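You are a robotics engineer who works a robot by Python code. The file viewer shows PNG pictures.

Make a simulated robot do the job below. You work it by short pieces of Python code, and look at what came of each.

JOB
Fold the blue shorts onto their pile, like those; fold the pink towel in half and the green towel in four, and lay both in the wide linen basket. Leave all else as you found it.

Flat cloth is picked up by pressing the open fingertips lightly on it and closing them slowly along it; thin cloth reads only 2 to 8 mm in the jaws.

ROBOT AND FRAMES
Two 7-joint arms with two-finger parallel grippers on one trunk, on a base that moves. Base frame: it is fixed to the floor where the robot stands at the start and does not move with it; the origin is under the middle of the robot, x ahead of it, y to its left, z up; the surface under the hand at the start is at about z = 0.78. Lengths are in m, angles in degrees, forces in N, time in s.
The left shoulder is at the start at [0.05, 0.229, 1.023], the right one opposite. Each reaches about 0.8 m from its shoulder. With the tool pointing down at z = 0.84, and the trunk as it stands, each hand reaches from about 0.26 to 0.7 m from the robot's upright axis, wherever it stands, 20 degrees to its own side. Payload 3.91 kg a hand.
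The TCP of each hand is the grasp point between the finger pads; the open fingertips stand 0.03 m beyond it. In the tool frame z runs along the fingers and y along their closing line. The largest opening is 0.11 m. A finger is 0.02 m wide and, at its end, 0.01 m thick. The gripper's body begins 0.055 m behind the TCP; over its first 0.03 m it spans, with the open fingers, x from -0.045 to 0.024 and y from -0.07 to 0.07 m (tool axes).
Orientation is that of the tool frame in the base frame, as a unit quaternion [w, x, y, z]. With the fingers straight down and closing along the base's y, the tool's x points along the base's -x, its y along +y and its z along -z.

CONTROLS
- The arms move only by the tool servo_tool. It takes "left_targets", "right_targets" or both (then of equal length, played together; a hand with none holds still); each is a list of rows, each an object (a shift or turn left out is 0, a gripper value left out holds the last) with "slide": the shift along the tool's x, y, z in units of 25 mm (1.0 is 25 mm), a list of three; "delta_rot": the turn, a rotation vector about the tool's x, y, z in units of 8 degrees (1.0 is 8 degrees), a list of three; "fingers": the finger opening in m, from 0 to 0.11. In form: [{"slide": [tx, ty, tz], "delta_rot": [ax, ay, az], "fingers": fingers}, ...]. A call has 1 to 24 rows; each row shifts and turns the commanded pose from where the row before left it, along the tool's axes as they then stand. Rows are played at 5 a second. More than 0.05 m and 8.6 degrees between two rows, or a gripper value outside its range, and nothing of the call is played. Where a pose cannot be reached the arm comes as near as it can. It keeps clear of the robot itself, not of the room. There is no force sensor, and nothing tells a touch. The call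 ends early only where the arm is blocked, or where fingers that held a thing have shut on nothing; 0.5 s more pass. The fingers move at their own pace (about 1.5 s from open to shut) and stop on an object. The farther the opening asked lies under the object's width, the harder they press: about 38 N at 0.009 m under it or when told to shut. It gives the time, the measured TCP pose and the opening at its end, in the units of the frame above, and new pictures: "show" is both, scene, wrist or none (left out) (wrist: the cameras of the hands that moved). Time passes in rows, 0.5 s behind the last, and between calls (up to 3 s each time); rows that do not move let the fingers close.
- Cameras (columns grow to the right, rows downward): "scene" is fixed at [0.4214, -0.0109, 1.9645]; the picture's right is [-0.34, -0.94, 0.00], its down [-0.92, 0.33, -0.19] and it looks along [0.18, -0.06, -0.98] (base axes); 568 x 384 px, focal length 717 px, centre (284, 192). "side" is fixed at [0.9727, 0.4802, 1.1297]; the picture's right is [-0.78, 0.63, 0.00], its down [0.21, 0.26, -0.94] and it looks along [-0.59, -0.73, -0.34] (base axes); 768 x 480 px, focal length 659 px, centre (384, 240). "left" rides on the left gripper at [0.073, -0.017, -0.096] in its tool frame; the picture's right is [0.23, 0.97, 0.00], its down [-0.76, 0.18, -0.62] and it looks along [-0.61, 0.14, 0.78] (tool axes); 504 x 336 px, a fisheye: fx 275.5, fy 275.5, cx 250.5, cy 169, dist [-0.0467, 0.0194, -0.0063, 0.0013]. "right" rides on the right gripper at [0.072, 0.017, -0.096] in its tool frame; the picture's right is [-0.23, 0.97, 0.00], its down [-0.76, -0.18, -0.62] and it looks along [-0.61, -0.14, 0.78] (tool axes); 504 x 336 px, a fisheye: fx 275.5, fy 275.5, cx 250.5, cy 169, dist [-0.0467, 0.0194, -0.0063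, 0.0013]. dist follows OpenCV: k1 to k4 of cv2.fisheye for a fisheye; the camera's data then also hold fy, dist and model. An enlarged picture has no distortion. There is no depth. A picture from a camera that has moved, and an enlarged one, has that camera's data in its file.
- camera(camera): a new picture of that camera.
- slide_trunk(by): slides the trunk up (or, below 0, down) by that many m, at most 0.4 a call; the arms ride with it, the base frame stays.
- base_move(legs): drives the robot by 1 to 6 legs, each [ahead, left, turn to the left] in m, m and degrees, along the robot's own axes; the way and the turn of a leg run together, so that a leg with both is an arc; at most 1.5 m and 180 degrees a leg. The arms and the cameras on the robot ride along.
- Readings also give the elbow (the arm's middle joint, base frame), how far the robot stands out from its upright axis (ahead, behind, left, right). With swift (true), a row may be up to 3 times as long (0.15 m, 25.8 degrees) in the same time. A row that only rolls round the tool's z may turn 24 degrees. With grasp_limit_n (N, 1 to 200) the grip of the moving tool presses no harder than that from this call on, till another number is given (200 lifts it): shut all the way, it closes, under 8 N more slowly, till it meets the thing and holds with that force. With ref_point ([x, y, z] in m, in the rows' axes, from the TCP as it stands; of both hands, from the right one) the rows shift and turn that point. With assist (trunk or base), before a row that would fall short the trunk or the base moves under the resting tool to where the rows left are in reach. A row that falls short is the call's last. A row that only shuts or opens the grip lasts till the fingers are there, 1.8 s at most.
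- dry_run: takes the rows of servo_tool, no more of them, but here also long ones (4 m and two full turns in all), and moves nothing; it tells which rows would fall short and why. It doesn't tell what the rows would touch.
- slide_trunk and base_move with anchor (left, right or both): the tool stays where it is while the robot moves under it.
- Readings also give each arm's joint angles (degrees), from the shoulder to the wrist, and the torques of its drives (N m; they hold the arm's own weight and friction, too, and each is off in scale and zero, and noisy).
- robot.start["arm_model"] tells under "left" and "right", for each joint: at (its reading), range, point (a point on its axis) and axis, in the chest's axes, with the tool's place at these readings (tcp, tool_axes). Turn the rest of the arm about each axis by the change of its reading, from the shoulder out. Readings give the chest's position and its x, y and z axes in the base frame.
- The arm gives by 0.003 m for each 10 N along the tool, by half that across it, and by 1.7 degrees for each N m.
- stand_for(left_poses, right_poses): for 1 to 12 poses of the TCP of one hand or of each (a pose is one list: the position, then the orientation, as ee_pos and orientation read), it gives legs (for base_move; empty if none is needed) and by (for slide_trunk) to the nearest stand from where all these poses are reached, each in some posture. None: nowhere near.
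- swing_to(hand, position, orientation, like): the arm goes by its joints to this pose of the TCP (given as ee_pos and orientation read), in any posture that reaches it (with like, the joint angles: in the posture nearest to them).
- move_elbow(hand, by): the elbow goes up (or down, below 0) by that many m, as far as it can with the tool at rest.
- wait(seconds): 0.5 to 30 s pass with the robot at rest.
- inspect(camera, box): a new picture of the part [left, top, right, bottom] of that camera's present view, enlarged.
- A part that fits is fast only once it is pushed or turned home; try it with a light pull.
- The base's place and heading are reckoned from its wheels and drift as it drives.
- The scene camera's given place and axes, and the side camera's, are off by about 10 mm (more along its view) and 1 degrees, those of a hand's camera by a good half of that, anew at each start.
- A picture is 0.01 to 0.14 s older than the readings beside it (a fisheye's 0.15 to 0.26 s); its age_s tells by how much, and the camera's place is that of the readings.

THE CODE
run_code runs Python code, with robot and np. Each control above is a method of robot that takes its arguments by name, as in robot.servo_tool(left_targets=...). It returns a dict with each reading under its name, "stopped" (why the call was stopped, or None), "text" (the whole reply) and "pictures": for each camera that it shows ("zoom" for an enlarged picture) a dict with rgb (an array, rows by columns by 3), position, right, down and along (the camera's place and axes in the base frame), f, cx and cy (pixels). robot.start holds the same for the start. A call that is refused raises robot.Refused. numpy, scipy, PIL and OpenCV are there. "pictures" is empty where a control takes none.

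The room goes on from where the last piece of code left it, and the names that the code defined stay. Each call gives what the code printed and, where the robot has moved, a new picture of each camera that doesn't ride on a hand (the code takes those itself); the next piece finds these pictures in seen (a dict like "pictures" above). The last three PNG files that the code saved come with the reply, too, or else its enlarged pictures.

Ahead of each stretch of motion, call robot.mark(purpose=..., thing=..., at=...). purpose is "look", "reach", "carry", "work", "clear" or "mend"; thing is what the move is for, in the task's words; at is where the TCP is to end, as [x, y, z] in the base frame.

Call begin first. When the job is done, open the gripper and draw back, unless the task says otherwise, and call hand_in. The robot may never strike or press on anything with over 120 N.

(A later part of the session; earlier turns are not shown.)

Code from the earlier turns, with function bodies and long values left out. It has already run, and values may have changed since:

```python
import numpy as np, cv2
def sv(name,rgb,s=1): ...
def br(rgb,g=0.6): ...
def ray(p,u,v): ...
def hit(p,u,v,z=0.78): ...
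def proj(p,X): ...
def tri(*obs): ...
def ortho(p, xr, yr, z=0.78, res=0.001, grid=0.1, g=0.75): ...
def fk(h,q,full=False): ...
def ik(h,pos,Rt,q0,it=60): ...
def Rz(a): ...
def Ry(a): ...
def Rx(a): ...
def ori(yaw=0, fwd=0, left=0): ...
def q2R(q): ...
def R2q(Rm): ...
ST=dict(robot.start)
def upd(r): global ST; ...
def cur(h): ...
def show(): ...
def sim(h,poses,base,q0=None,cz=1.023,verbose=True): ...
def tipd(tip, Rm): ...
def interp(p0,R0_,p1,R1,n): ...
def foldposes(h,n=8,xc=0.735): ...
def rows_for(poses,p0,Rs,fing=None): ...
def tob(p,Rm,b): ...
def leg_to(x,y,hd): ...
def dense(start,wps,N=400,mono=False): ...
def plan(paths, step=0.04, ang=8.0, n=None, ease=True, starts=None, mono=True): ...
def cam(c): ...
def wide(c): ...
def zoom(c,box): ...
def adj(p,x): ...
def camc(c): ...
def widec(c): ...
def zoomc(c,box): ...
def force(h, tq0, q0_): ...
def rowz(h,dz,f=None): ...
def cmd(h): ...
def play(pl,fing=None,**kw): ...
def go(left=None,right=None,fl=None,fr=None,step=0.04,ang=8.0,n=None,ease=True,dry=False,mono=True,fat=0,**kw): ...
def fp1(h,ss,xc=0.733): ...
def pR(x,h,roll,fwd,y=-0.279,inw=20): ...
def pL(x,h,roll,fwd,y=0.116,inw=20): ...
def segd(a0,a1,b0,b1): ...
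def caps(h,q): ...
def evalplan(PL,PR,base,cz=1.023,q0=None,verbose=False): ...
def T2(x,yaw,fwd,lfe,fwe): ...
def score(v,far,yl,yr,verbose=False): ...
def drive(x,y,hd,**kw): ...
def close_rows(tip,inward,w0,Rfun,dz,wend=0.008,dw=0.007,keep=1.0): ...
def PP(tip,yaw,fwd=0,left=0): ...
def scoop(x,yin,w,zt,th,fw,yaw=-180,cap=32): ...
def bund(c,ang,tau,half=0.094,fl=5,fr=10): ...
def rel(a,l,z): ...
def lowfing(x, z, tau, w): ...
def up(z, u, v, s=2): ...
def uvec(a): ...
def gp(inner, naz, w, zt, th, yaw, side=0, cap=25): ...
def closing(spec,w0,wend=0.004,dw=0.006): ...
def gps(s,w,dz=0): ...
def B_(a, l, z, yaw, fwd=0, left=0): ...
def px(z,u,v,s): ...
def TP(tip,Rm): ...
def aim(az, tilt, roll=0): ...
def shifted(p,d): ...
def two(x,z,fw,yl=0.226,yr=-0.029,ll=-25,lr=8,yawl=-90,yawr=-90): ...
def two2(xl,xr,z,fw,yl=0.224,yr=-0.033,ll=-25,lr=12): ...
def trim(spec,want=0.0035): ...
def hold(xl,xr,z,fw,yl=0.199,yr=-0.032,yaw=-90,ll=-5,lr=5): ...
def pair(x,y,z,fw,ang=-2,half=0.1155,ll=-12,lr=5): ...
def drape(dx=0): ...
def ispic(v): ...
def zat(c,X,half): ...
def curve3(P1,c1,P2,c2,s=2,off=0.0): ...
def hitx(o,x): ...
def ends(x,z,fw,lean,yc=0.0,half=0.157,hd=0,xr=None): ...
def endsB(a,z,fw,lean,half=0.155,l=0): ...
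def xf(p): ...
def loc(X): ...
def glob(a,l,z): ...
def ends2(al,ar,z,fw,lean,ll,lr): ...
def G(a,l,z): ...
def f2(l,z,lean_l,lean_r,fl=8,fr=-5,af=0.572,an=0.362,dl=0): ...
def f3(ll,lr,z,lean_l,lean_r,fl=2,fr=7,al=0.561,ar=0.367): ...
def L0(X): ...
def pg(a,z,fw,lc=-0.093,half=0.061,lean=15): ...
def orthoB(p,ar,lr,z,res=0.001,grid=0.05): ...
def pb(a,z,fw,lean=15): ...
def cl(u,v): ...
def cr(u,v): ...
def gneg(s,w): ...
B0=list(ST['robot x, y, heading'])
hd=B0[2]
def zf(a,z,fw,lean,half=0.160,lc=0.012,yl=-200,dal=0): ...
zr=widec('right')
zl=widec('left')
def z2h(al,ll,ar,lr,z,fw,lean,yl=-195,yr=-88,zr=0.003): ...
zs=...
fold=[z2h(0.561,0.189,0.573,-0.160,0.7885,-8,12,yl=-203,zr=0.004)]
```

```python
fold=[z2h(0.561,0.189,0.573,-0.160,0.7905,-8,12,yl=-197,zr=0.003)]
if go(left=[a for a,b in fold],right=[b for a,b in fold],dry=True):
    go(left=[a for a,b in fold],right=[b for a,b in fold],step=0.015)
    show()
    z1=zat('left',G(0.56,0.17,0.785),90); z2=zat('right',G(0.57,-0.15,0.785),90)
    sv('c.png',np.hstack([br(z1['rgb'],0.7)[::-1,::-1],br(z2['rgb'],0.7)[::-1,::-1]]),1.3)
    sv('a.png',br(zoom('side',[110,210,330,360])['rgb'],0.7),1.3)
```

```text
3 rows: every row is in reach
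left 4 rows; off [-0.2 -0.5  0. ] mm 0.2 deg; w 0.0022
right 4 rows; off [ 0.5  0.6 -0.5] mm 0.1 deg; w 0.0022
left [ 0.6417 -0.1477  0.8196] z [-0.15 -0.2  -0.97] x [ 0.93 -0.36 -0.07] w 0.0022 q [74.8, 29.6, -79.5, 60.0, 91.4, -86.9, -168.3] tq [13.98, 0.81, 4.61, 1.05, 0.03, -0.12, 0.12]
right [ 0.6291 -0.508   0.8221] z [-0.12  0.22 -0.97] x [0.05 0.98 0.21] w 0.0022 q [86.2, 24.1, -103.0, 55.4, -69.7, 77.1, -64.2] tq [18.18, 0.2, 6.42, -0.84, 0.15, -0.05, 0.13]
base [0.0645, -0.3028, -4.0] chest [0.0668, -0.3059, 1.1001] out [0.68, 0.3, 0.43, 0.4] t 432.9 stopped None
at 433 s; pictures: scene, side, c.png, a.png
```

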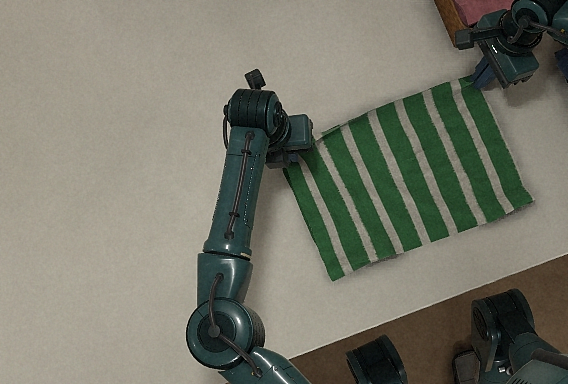

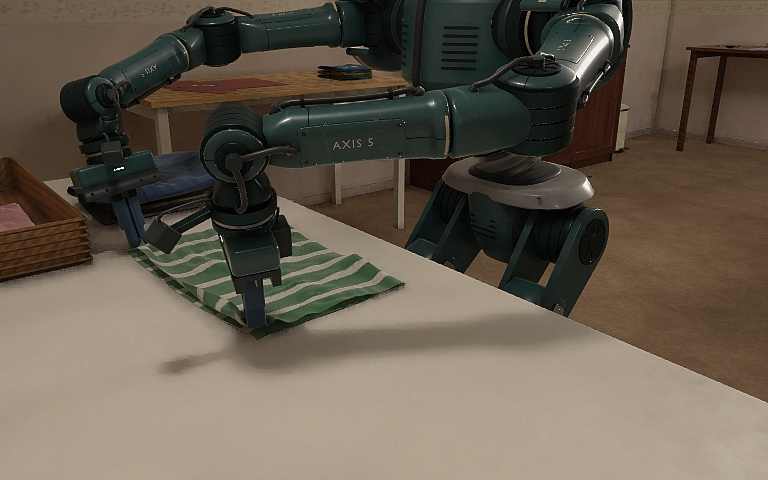

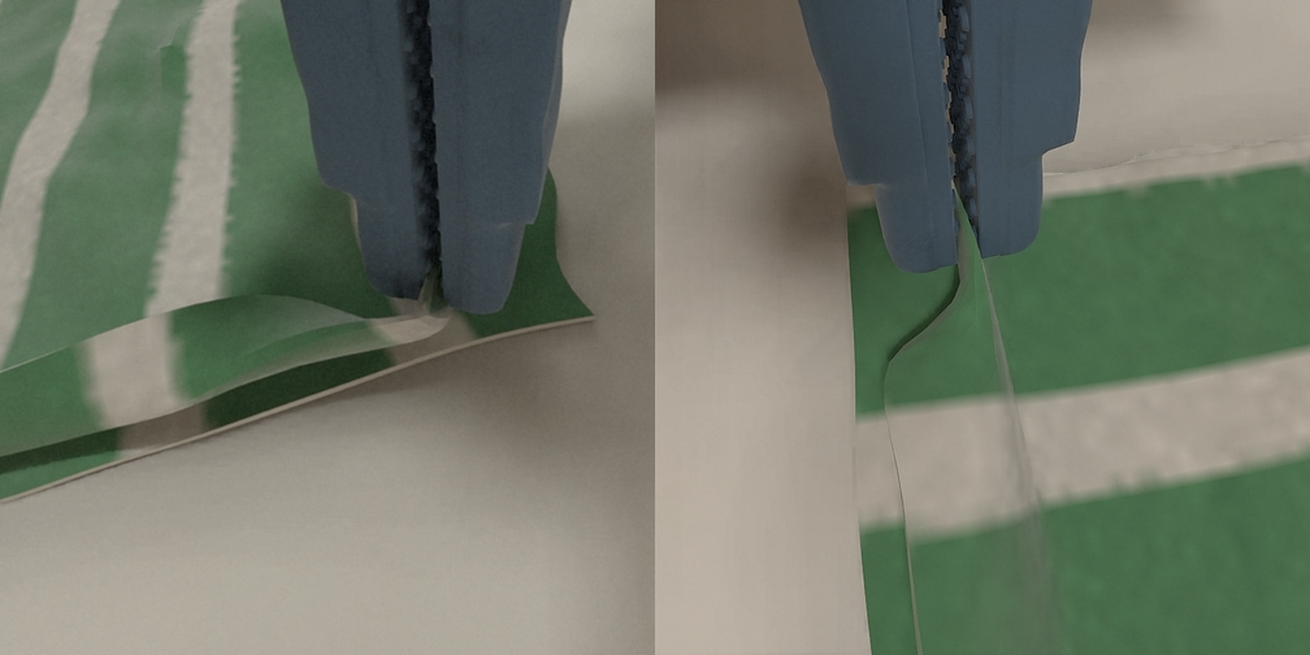

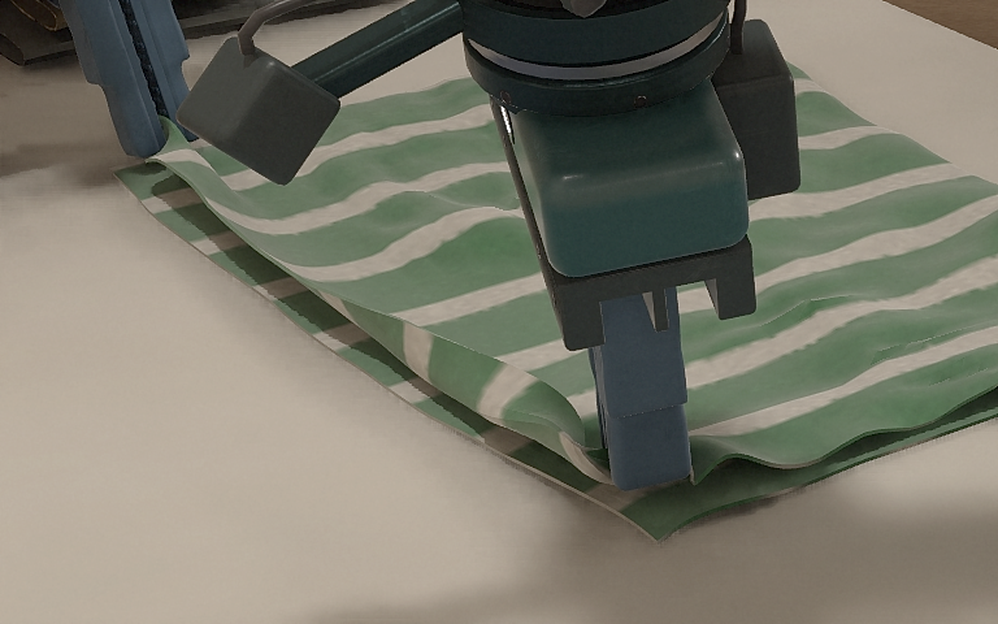

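```python
robot.mark(purpose='clear',thing='green towel',at=list(map(float,G(0.60,0.20,0.84))))
pl0,Rl0=cmd('left'); pr0,Rr0=cmd('right')
play({'left':[(pl0,Rl0)]*2,'right':[(pr0,Rr0)]*2},{'left':[0.02,0.02],'right':[0.02,0.02]})
z1=zat('left',G(0.56,0.17,0.785),90); z2=zat('right',G(0.57,-0.15,0.785),90)
sv('c.png',np.hstack([br(z1['rgb'],0.7)[::-1,::-1],br(z2['rgb'],0.7)[::-1,::-1]]),1.3)
sv('a.png',br(zoom('side',[110,210,330,360])['rgb'],0.7),1.3)
```

```text
left 2 rows; off [-0.1 -0.5  0. ] mm 0.4 deg; w 0.0203
right 2 rows; off [0.7 0.3 0.2] mm 0.1 deg; w 0.0203
at 434 s; pictures: scene, side, c.png, a.png
```

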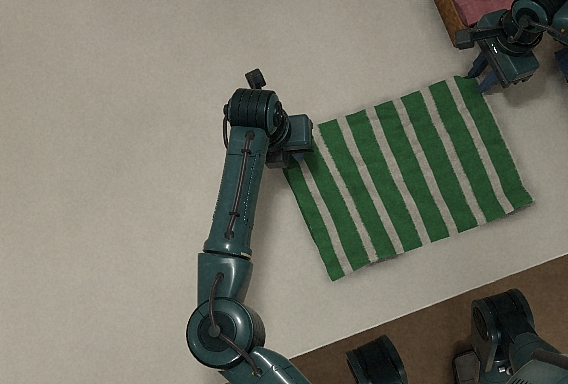

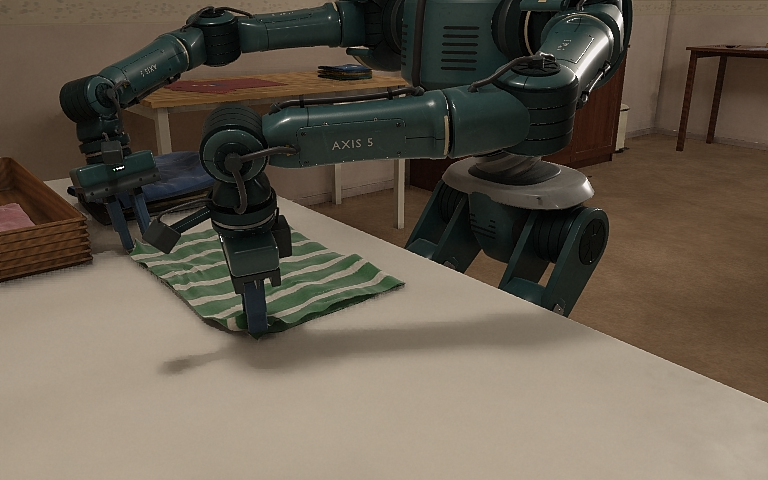

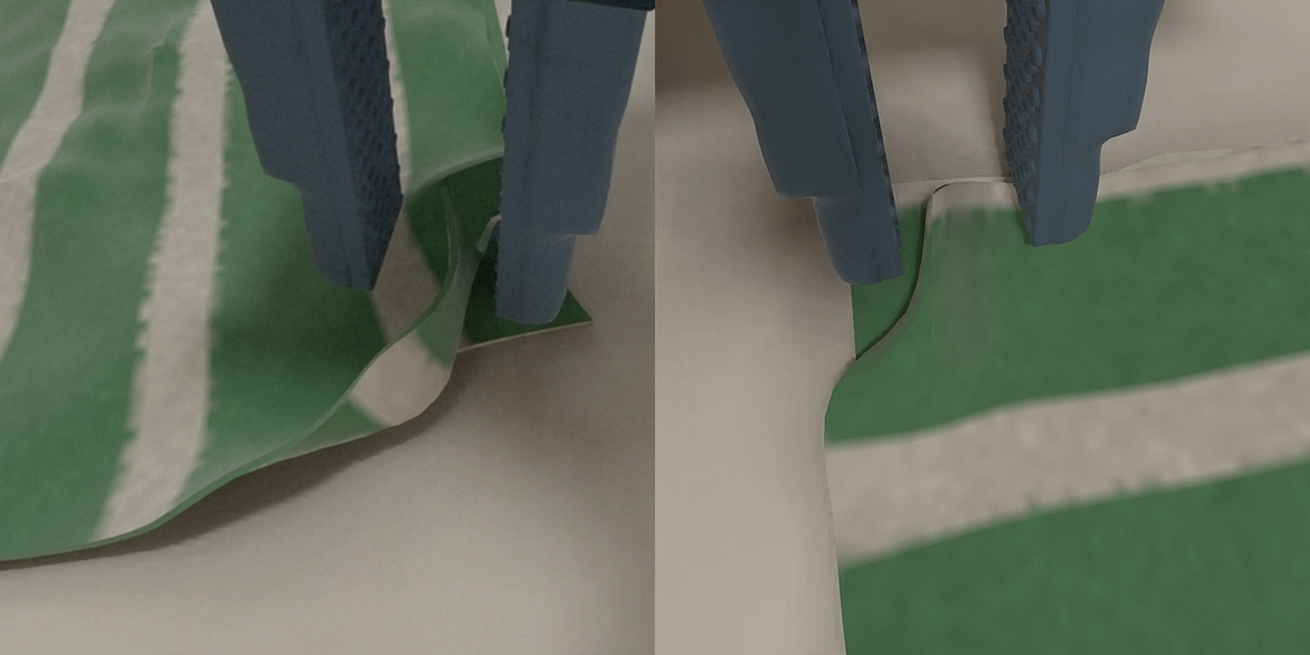

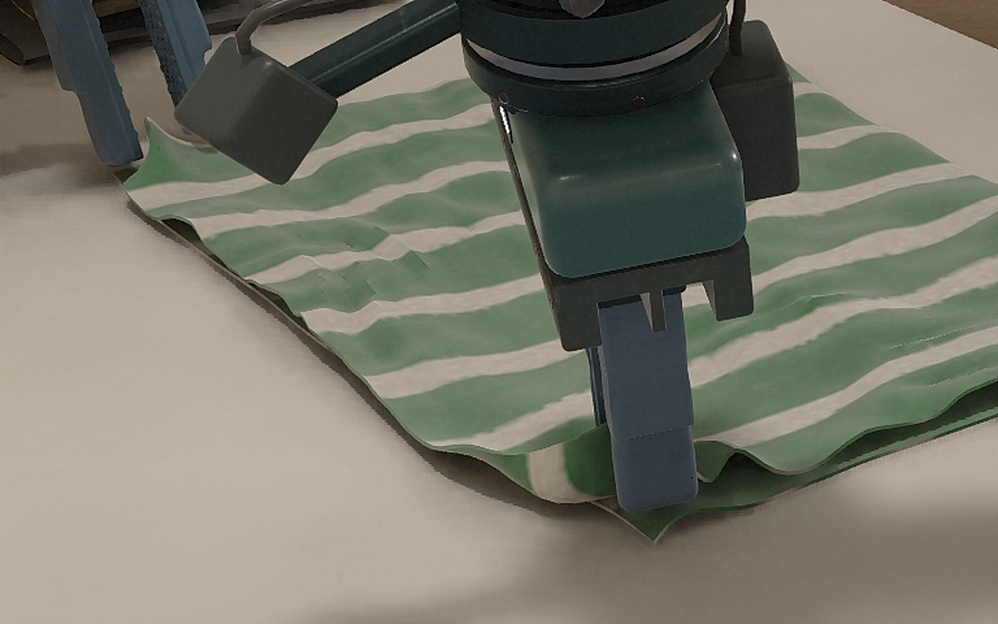

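```python
qR=ST['right_joint angles']; qL=ST['left_joint angles']
for dl in (0,0.04,0.07):
  for side in (0,10,20):
    b=G(0,dl,0); bb=[b[0],b[1],hd]
    sR=dict(inner=G(0.365,0.165,0)[:2],naz=90+hd,zt=0.781,th=0.0024,yaw=-180+hd,side=side,cap=15)
    sL=dict(inner=G(0.553,0.172,0)[:2],naz=90+hd,zt=0.777,th=0.0024,yaw=-180+hd,side=0,cap=15)
    PR=[TP(G(0.5,-0.05,0.86),Rz(hd)@ori(-130,0,5)),gps(sR,0.046,0.05),gps(sR,0.046)]; PL=[gps(sL,0.046,0.05)]*2+[gps(sL,0.046)]
    print(dl,side,gps(sR,0.046)[1][:,2].round(2),evalplan(PL,PR,bb,cz=1.10),sim('right',PR,bb,cz=1.10,verbose=False)[-1].round(0))
```

```text
0 0 [-0.   -0.05 -1.  ] (np.float64(0.015), np.float64(0.015), np.float64(0.168), 2) [  81.  -21. -100.   64.  -95.   83.   86.]
0 10 [ 0.17 -0.06 -0.98] (np.float64(0.013), np.float64(0.038), np.float64(0.168), 2) [  82.  -21. -102.   72. -104.   83.   95.]
0 20 [ 0.34 -0.07 -0.94] (np.float64(0.021), np.float64(0.06), np.float64(0.15), 2) [  81.  -21. -103.   78. -115.   86.  103.]
0.04 0 [-0.   -0.05 -1.  ] (np.float64(0.0), np.float64(0.024), np.float64(0.184), 8) [  84.  -14. -102.   75.  -93.   81.   90.]
0.04 10 [ 0.17 -0.06 -0.98] (np.float64(0.0), np.float64(0.049), np.float64(0.167), 8) [  85.  -14. -104.   82. -103.   81.   99.]
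0.04 20 [ 0.34 -0.07 -0.94] (np.float64(0.0), np.float64(0.063), np.float64(0.136), 6) [  86.  -16. -106.   88. -113.   83.  108.]
0.07 0 [-0.   -0.05 -1.  ] (np.float64(0.0), np.float64(0.029), np.float64(0.192), 14) [  86.   -8. -103.   82.  -93.   79.   91.]
0.07 10 [ 0.17 -0.06 -0.98] (np.float64(0.0), np.float64(0.054), np.float64(0.164), 13) [  87.   -9. -105.   89. -103.   79.  101.]
0.07 20 [ 0.34 -0.07 -0.94] (np.float64(0.0), np.float64(0.07), np.float64(0.127), 12) [  87.  -11. -108.   95. -113.   82.  110.]
at 434 s; pictures: none, as the robot has not moved
```

```python
SL=dict(inner=G(0.553,0.172,0)[:2],naz=90+hd,zt=0.777,th=0.0024,yaw=-180+hd,side=0,cap=15)
SRt=dict(inner=G(0.365,0.105,0)[:2],naz=90+hd,zt=0.781,th=0.0024,yaw=-180+hd,side=5,cap=15)
sw=[TP(G(0.580,0.210,0.789),Rz(hd)@ori(-195,-6,-8)),TP(G(0.591,-0.160,0.7925),Rz(hd)@ori(-88,-5,12))]
go(left=[sw[0]],right=[sw[1]],step=0.012,ease=False)
WL=[TP(G(0.583,0.212,0.815),Rz(hd)@ori(-192,-3,-5)),TP(G(0.568,0.204,0.835),Rz(hd)@ori(-186,0,-2)),gps(SL,0.046,0.06)]
WR=[TP(G(0.585,-0.155,0.83),Rz(hd)@ori(-92,-2,10)),TP(G(0.47,-0.03,0.865),Rz(hd)@ori(-135,3,5)),gps(SRt,0.046,0.06)]
print(evalplan(WL,WR,B0,cz=1.10))
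if go(left=WL,right=WR,dry=True):
    robot.mark(purpose='reach',thing='green towel',at=list(map(float,G(0.365,0.19,0.87))))
    go(left=WL,right=WR,fl=0.046,fr=0.046,fat=0.25,step=0.04)
    b=G(0,0.06,0); drive(b[0],b[1],hd,anchor='left')
    B_old=list(B0); B0=list(ST['robot x, y, heading']); hd=B0[2]; show()
    pr_=camc('right'); pl_=camc('left')
    sv('c.png',np.vstack([br(pl_['rgb'],0.7)[::-1,::-1],br(pr_['rgb'],0.7)[::-1,::-1]]),1.6)
    sv('a.png',br(zoom('side',[110,190,440,380])['rgb'],0.7),1.3)
```

```text
left 3 rows; off [0.7 0.4 0.3] mm 0.3 deg; w 0.0203
right 3 rows; off [0.6 0.9 0.1] mm 0.2 deg; w 0.0203
(np.float64(0.0), np.float64(0.063), np.float64(0.182), 10)
14 rows: every row is in reach
left 14 rows; off [-0.1 -0.3  0.5] mm 0.2 deg; w 0.0462
right 14 rows; off [-0.3  0.6 -0.1] mm 0.2 deg; w 0.0462
left [ 0.6304 -0.1439  0.868 ] z [-0.   -0.05 -1.  ] x [ 1.   -0.07  0.  ] w 0.0462 q [81.6, 26.7, -83.8, 74.3, 83.8, -88.2, -133.3] tq [13.06, -0.13, 5.14, 0.59, 0.0, 0.02, 0.02]
right [ 0.4393 -0.1365  0.873 ] z [ 0.08 -0.05 -1.  ] x [ 0.99 -0.07  0.09] w 0.0462 q [104.9, -12.9, -110.6, 86.1, -77.7, 70.9, 95.0] tq [13.01, 1.98, 7.05, -2.4, -0.1, 0.01, 0.05]
base [0.0732, -0.2476, -3.7] chest [0.0711, -0.2441, 1.0993] out [0.65, 0.3, 0.41, 0.3] t 440.0 stopped None
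at 440 s; pictures: scene, side, c.png, a.png
```

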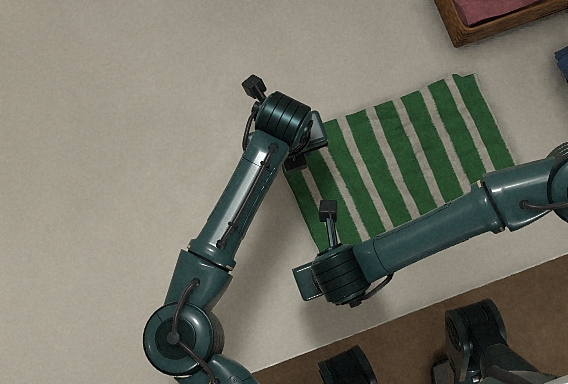

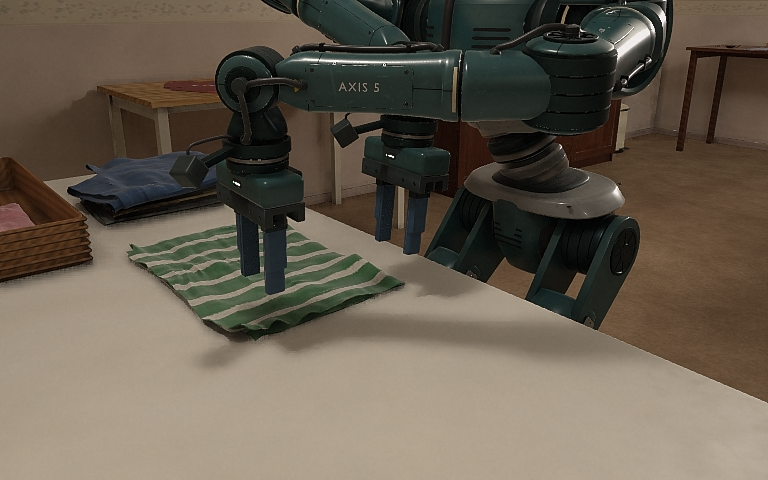

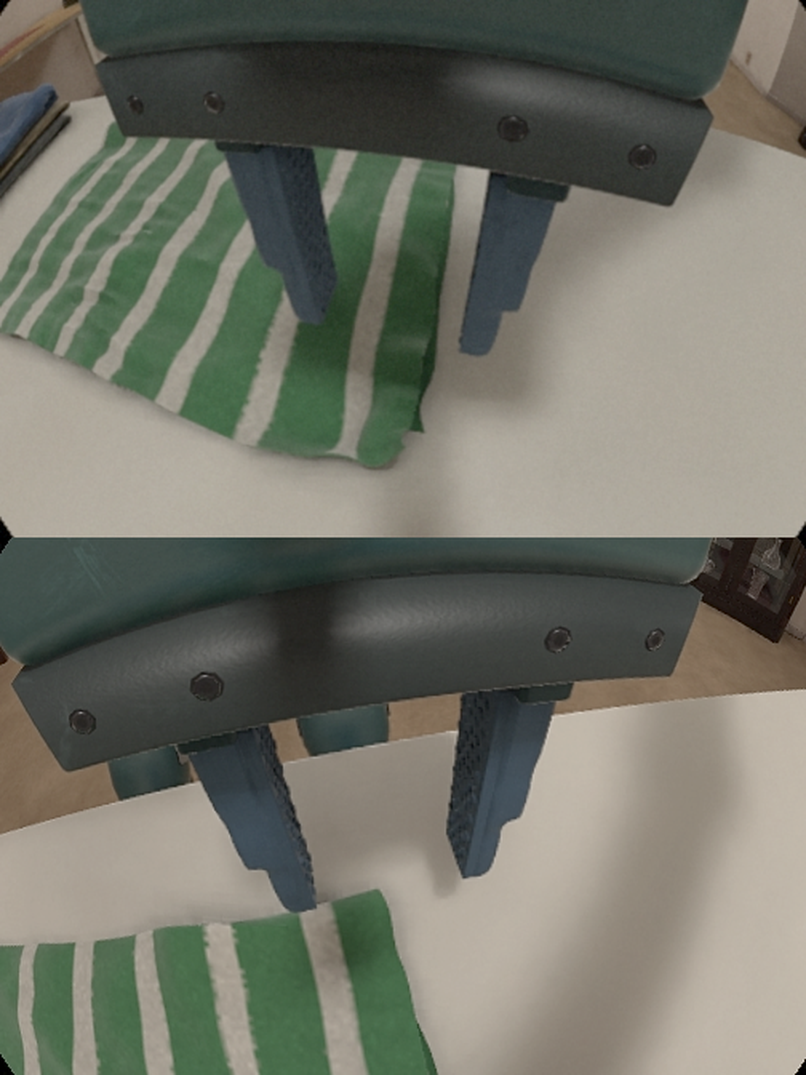

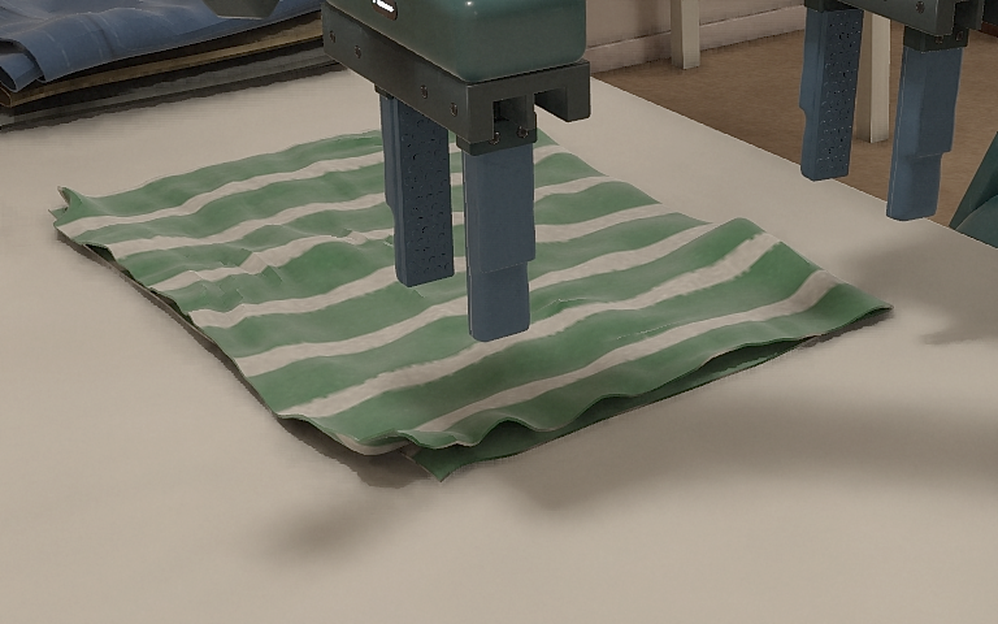

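```python
z1=zat('left',G(0.55,0.125,0.785),85); z2=zat('right',G(0.365,0.125,0.785),85); zs=xf(zoom('scene',[260,50,560,300]))
sv('a.png',np.hstack([br(z1['rgb'],0.6)[::-1,::-1],br(z2['rgb'],0.6)[::-1,::-1]]),1.4)
sv('b.png',np.vstack([orthoB(z1,(0.49,0.62),(0.04,0.20),0.782,res=0.0003,grid=0.02),orthoB(z2,(0.31,0.42),(0.04,0.20),0.787,res=0.0003,grid=0.02)]))
sv('c.png',orthoB(zs,(0.28,0.66),(-0.28,0.22),0.80,res=0.0005))
```

```text
at 440 s; pictures: a.png, b.png, c.png
```

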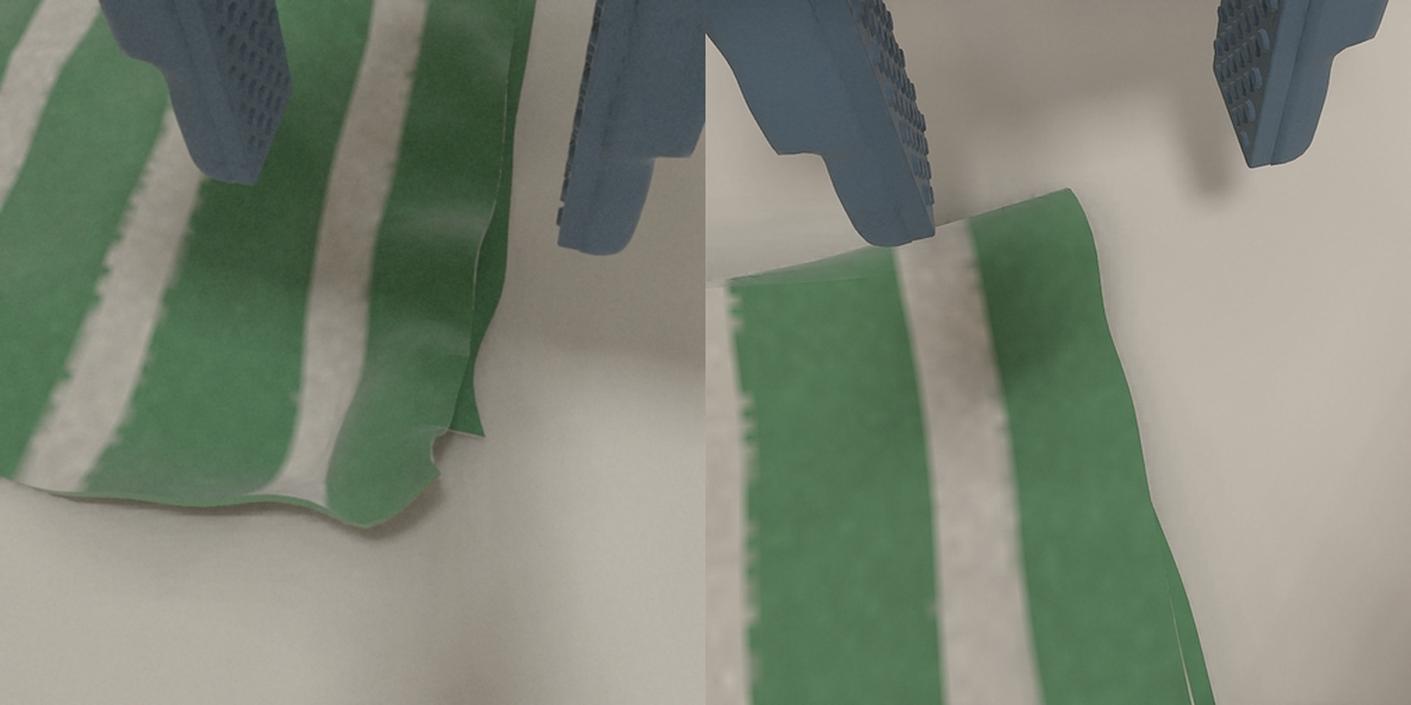

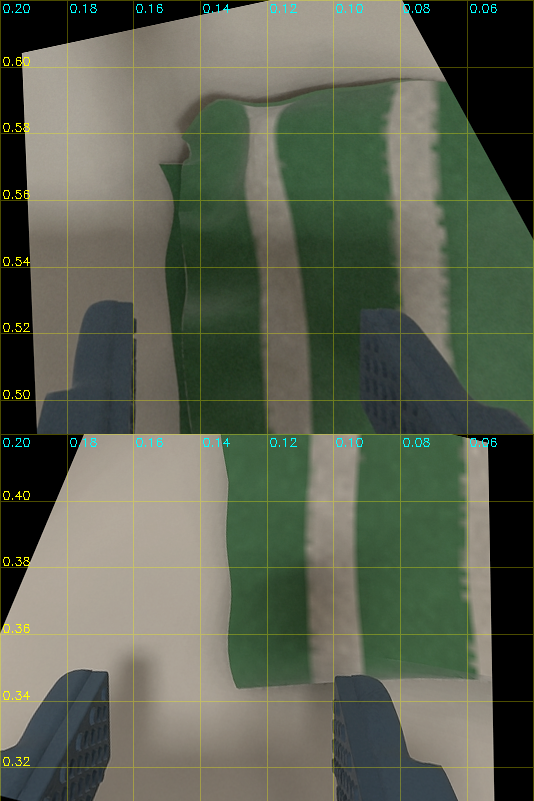

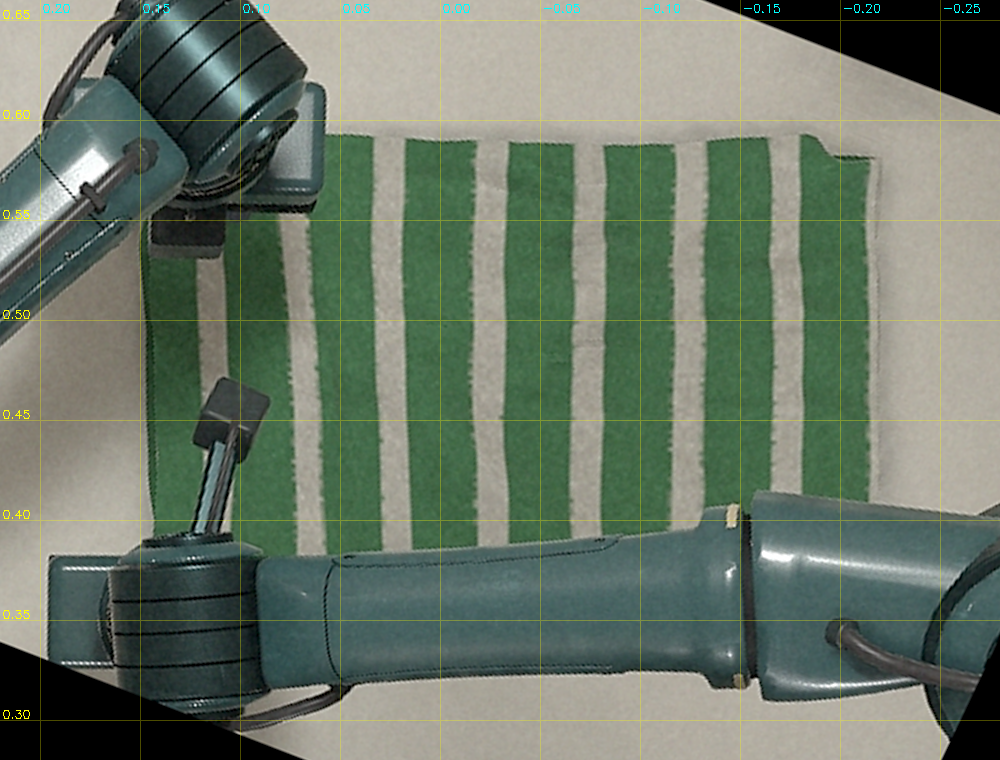

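```python
SL=dict(inner=G(0.556,0.116,0)[:2],naz=90+hd,zt=0.7762,th=0.002,yaw=-180+hd,side=0,cap=8)
SR=dict(inner=G(0.361,0.100,0)[:2],naz=90+hd,zt=0.7812,th=0.002,yaw=-180+hd,side=2,cap=8)
WL=[gps(SL,0.046,0.015),gps(SL,0.046)]; WR=[gps(SR,0.046,0.015),gps(SR,0.046)]
print(evalplan(WL,WR,B0,cz=1.10))
if go(left=WL,right=WR,dry=True):
    robot.mark(purpose='reach',thing='green towel',at=list(map(float,WL[-1][0])))
    go(left=WL,right=WR,step=0.02)
    S={'left':SL,'right':SR}; trim(S,0.0043)
    z1=zat('left',G(0.556,0.138,0.785),85); z2=zat('right',G(0.361,0.122,0.785),85)
    sv('a.png',np.hstack([br(z1['rgb'],0.6)[::-1,::-1],br(z2['rgb'],0.6)[::-1,::-1]]),1.4)
```

```text
(np.float64(0.0), np.float64(0.042), np.float64(0.188), 13)
4 rows: every row is in reach
left 5 rows; off [-0.5 -0.   2.1] mm 0.3 deg; w 0.046
right 5 rows; off [0.3 0.4 1.9] mm 0.4 deg; w 0.0462
left pressed 0.0021 zt 0.774
right pressed 0.0019 zt 0.7788
at 441 s; pictures: scene, side, a.png
```

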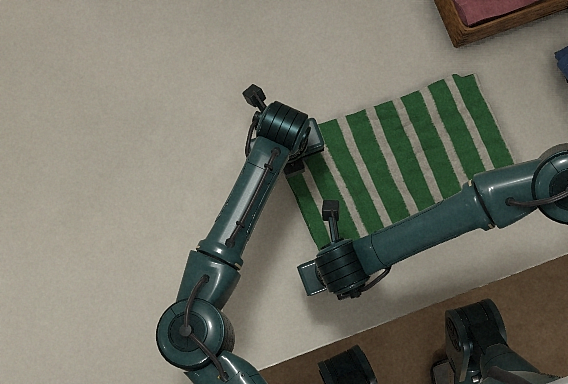

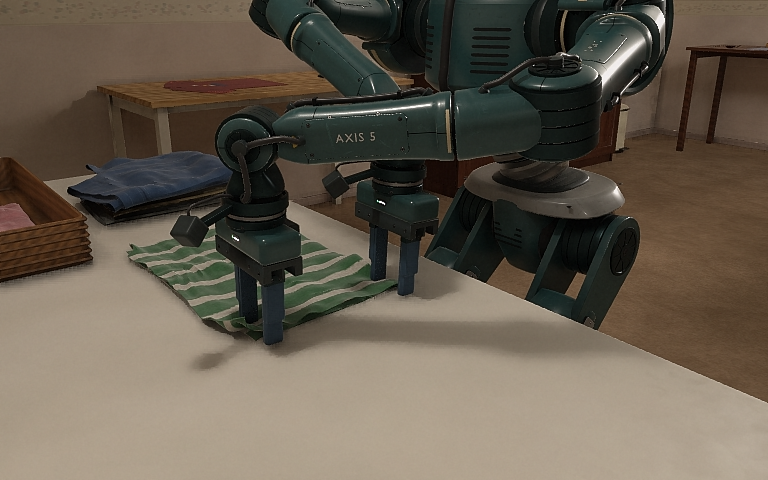

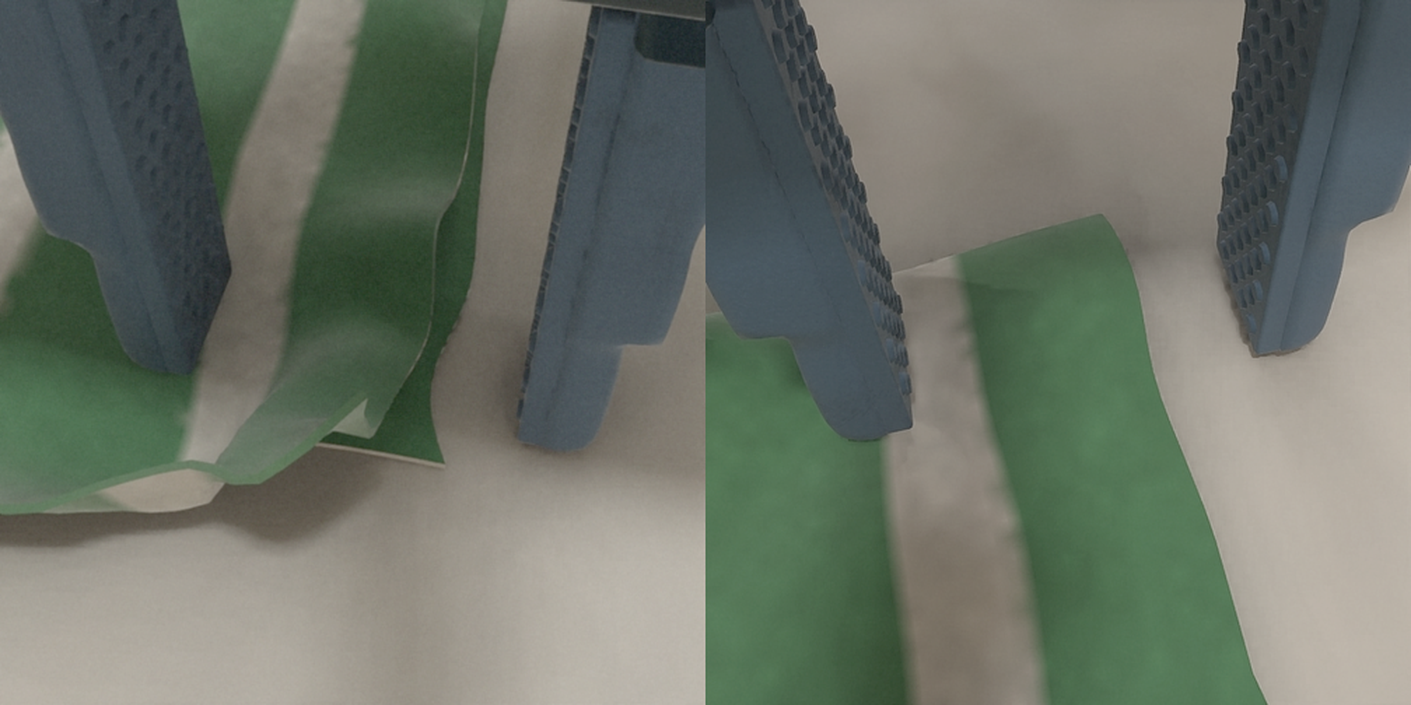

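```python
SL['th']=0.0014; SL['zt']=0.7742; SR['th']=0.002
closing({'left':SL,'right':SR},0.046)
z1=zat('left',G(0.556,0.12,0.79),75); z2=zat('right',G(0.361,0.105,0.79),75)
sv('a.png',np.hstack([br(z1['rgb'],0.6)[::-1,::-1],br(z2['rgb'],0.6)[::-1,::-1]]),1.4)
sv('b.png',br(zoom('side',[190,230,430,360])['rgb'],0.7),1.3)
```

```text
left 9 rows; off [0.1 0.7 4.5] mm 0.5 deg; w 0.0055
right 9 rows; off [0.8 3.6 5. ] mm 0.7 deg; w 0.005
at 443 s; pictures: scene, side, a.png, b.png
```

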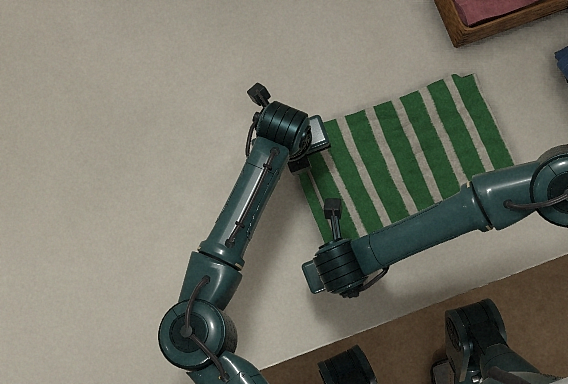

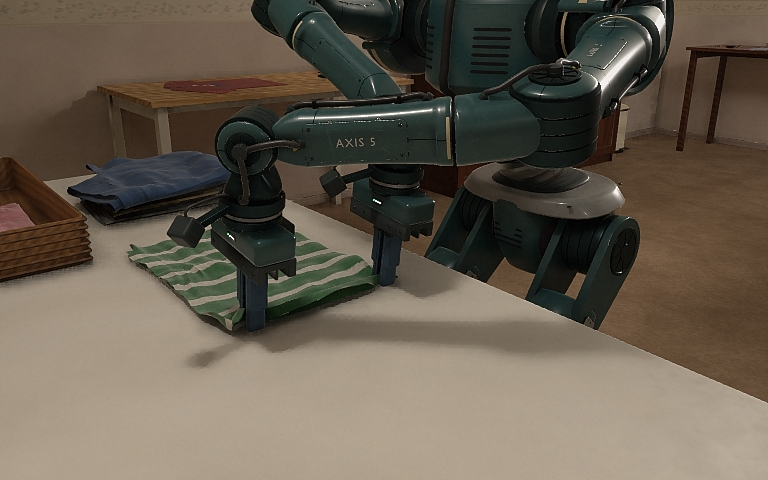

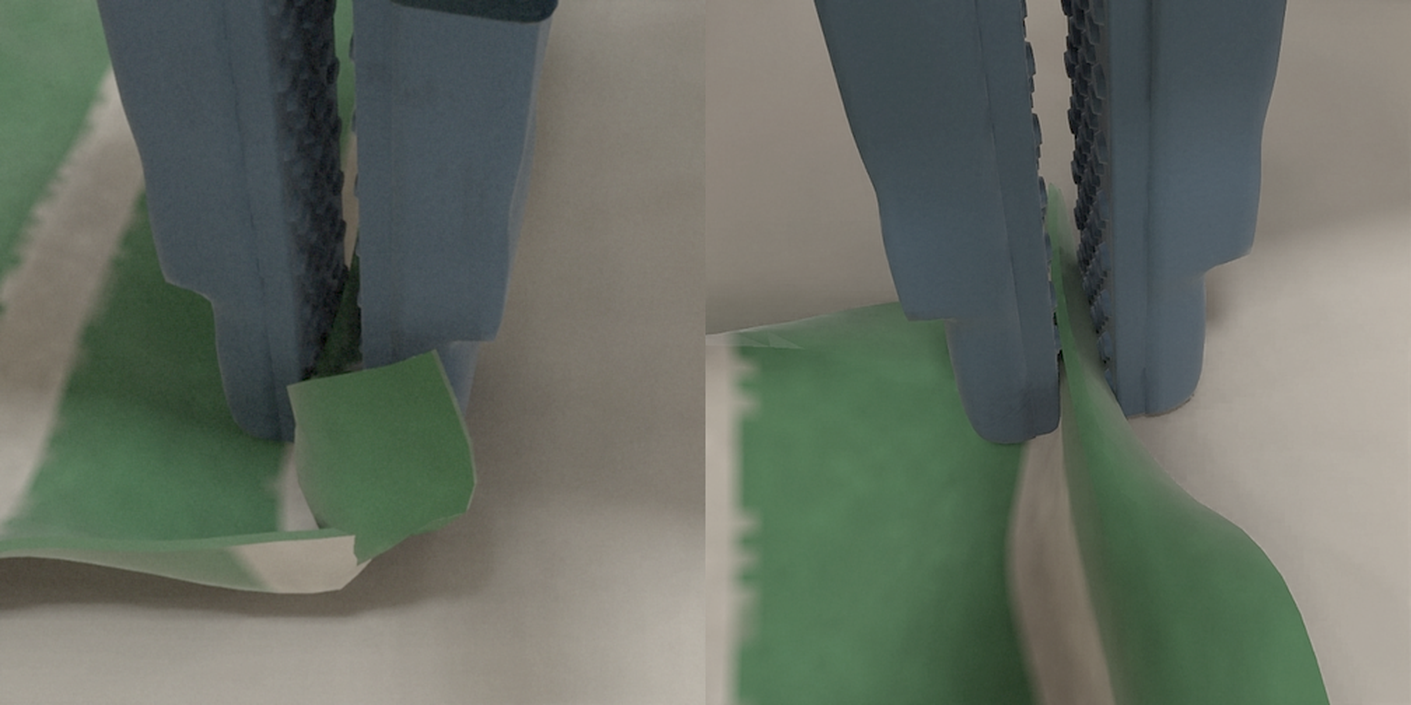

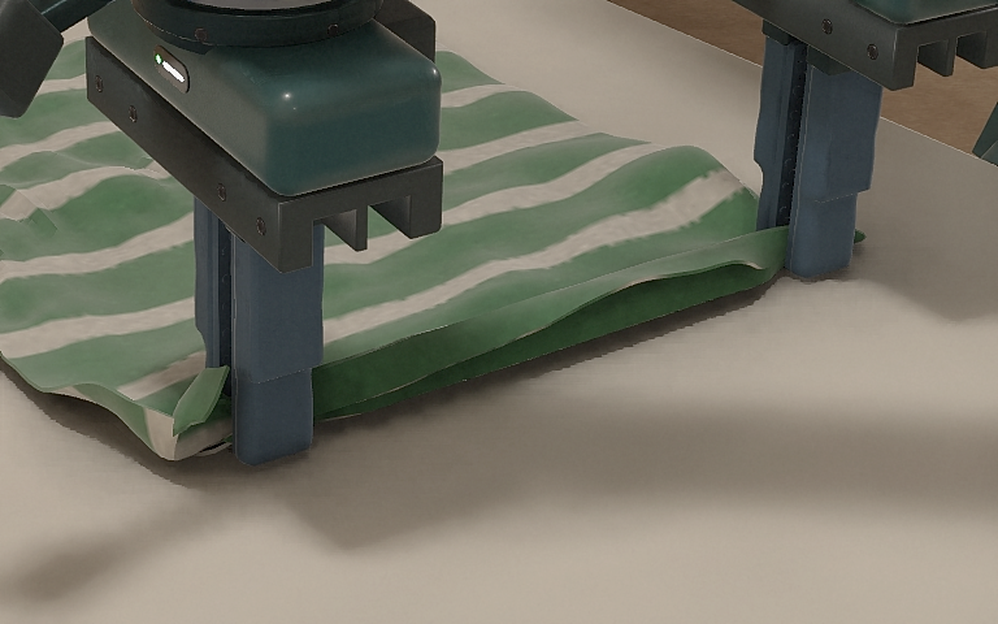

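```python
def s2(ll,lr,z,lean=0,fl=3,fr=4,al=0.557,ar=0.360,dz=0.004):
    return TP(G(al,ll,z),Rz(hd)@ori(-180,fl,lean)),TP(G(ar,lr,z+dz),Rz(hd)@ori(-180,fr,lean))
A=[s2(0.112,0.098,0.81,0,1,3),s2(0.08,0.068,0.868,0,2,4),s2(0.02,0.008,0.913,0,3,5)]
print(evalplan([a for a,b in A],[b for a,b in A],B0,cz=1.10))
if go(left=[a for a,b in A],right=[b for a,b in A],dry=True):
    robot.mark(purpose='work',thing='green towel',at=list(map(float,A[-1][0][0])))
    go(left=[a for a,b in A],right=[b for a,b in A],step=0.025)
    z1=zat('left',G(0.556,0.02,0.89),100); z2=zat('right',G(0.361,0.008,0.89),100)
    sv('a.png',np.hstack([br(z1['rgb'],0.6)[::-1,::-1],br(z2['rgb'],0.6)[::-1,::-1]]),1.4)
    sv('b.png',br(zoom('side',[110,140,400,330])['rgb'],0.7),1.3)
```

```text
(np.float64(0.0), np.float64(0.045), np.float64(0.175), 19)
7 rows: every row is in reach
left 9 rows; off [-0.1 -0.   0.3] mm 0.2 deg; w 0.003
right 9 rows; off [ 0.1 -0.1  0. ] mm 0.2 deg; w 0.0043
at 446 s; pictures: scene, side, a.png, b.png
```

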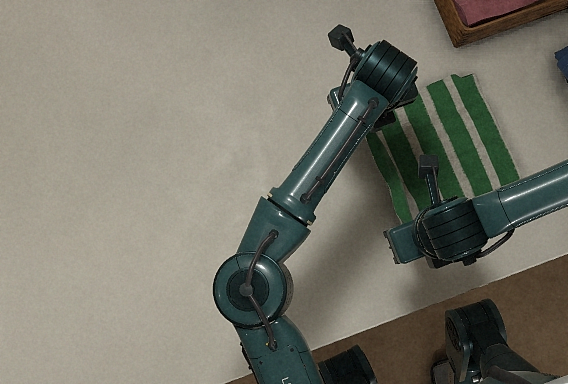

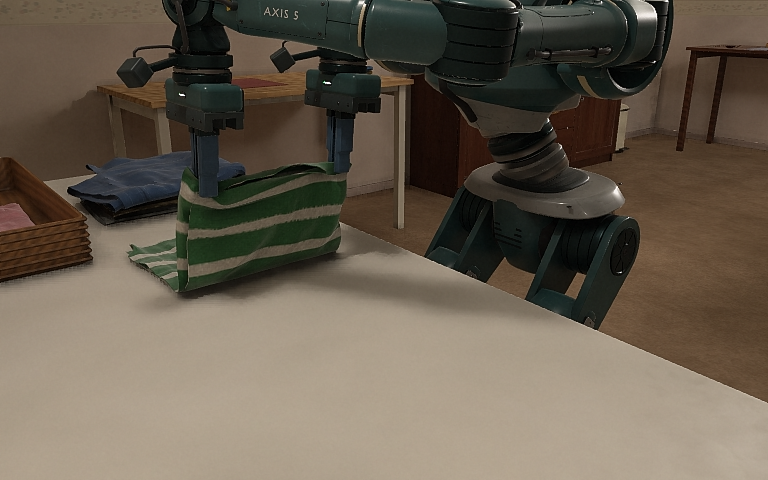

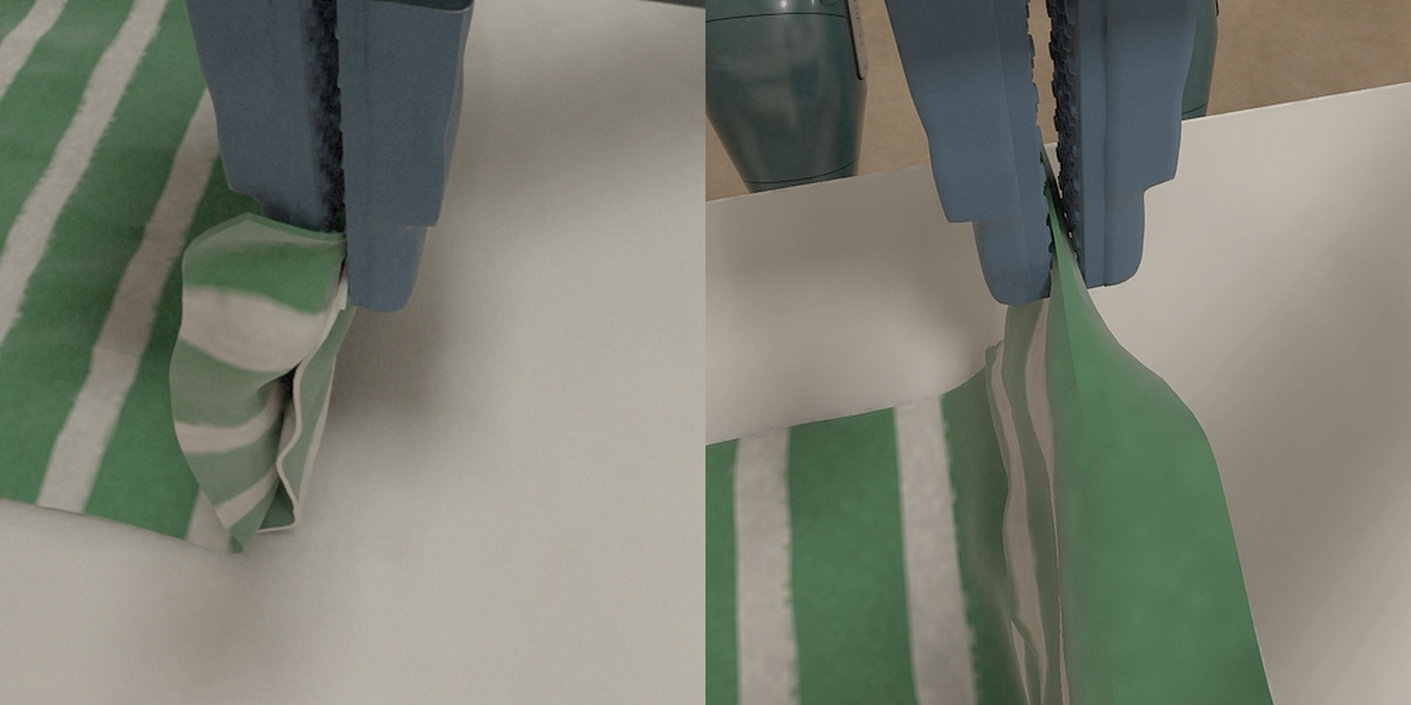

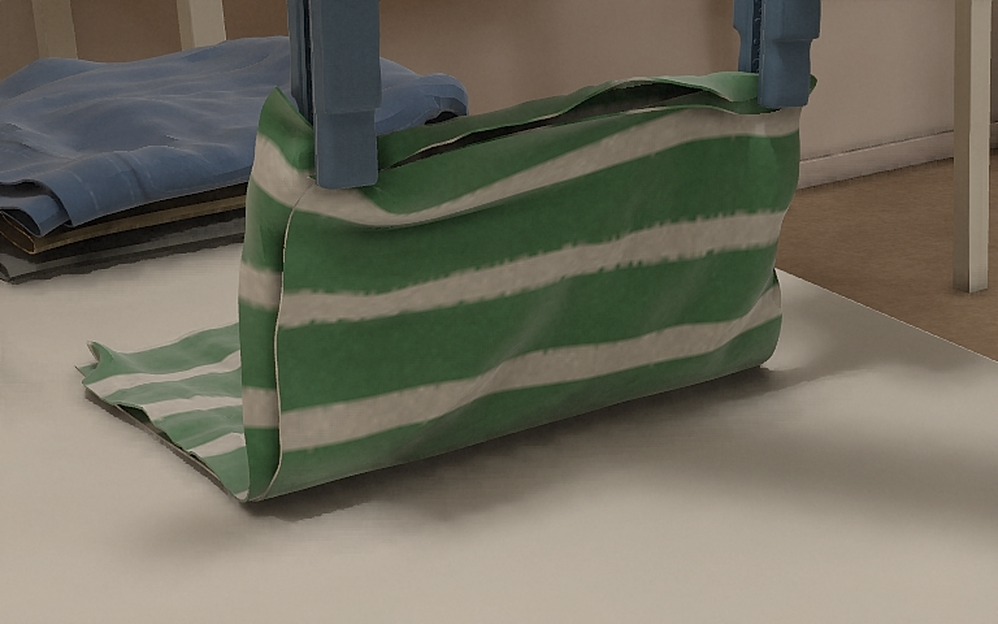

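```python
A=[s2(0.02,0.008,0.893,0,3,5)]
go(left=[a for a,b in A],right=[b for a,b in A],step=0.025,ease=False)
b=G(0,-0.15,0); drive(b[0],b[1],hd)
B_old=list(B0); B0=list(ST['robot x, y, heading']); hd=B0[2]; show()
print('shift',(Rz(-B_old[2])@np.array([B0[0]-B_old[0],B0[1]-B_old[1],0])).round(4))
pr_=camc('right'); pl_=camc('left')
sv('c.png',np.vstack([br(pl_['rgb'],0.7)[::-1,::-1],br(pr_['rgb'],0.7)[::-1,::-1]]),1.6)
sv('b.png',br(zoom('side',[90,140,380,330])['rgb'],0.7),1.3)
```

```text
left 1 rows; off [-0.4  0.8 -0.2] mm 0.4 deg; w 0.003
right 1 rows; off [0.  0.7 0.6] mm 0.2 deg; w 0.0043
left [ 0.6172 -0.4206  0.9231] z [ 0.05 -0.01 -1.  ] x [ 1.   -0.07  0.05] w 0.003 q [87.9, 7.7, -83.4, 63.1, 82.8, -92.8, -124.9] tq [14.34, 0.23, 4.79, 0.21, -0.14, 0.09, 0.04]
right [ 0.4195 -0.4186  0.9274] z [ 0.09 -0.01 -1.  ] x [ 0.99 -0.07  0.09] w 0.0043 q [113.9, 12.6, -109.7, 111.7, -77.6, 69.6, 93.6] tq [12.67, 0.48, 6.79, -2.21, 0.01, -0.02, 0.07]
base [0.0608, -0.3974, -4.0] chest [0.0602, -0.3984, 1.099] out [0.65, 0.3, 0.31, 0.34] t 448.5 stopped None
shift [-0.0027 -0.1503  0.    ]
at 449 s; pictures: scene, side, c.png, b.png
```

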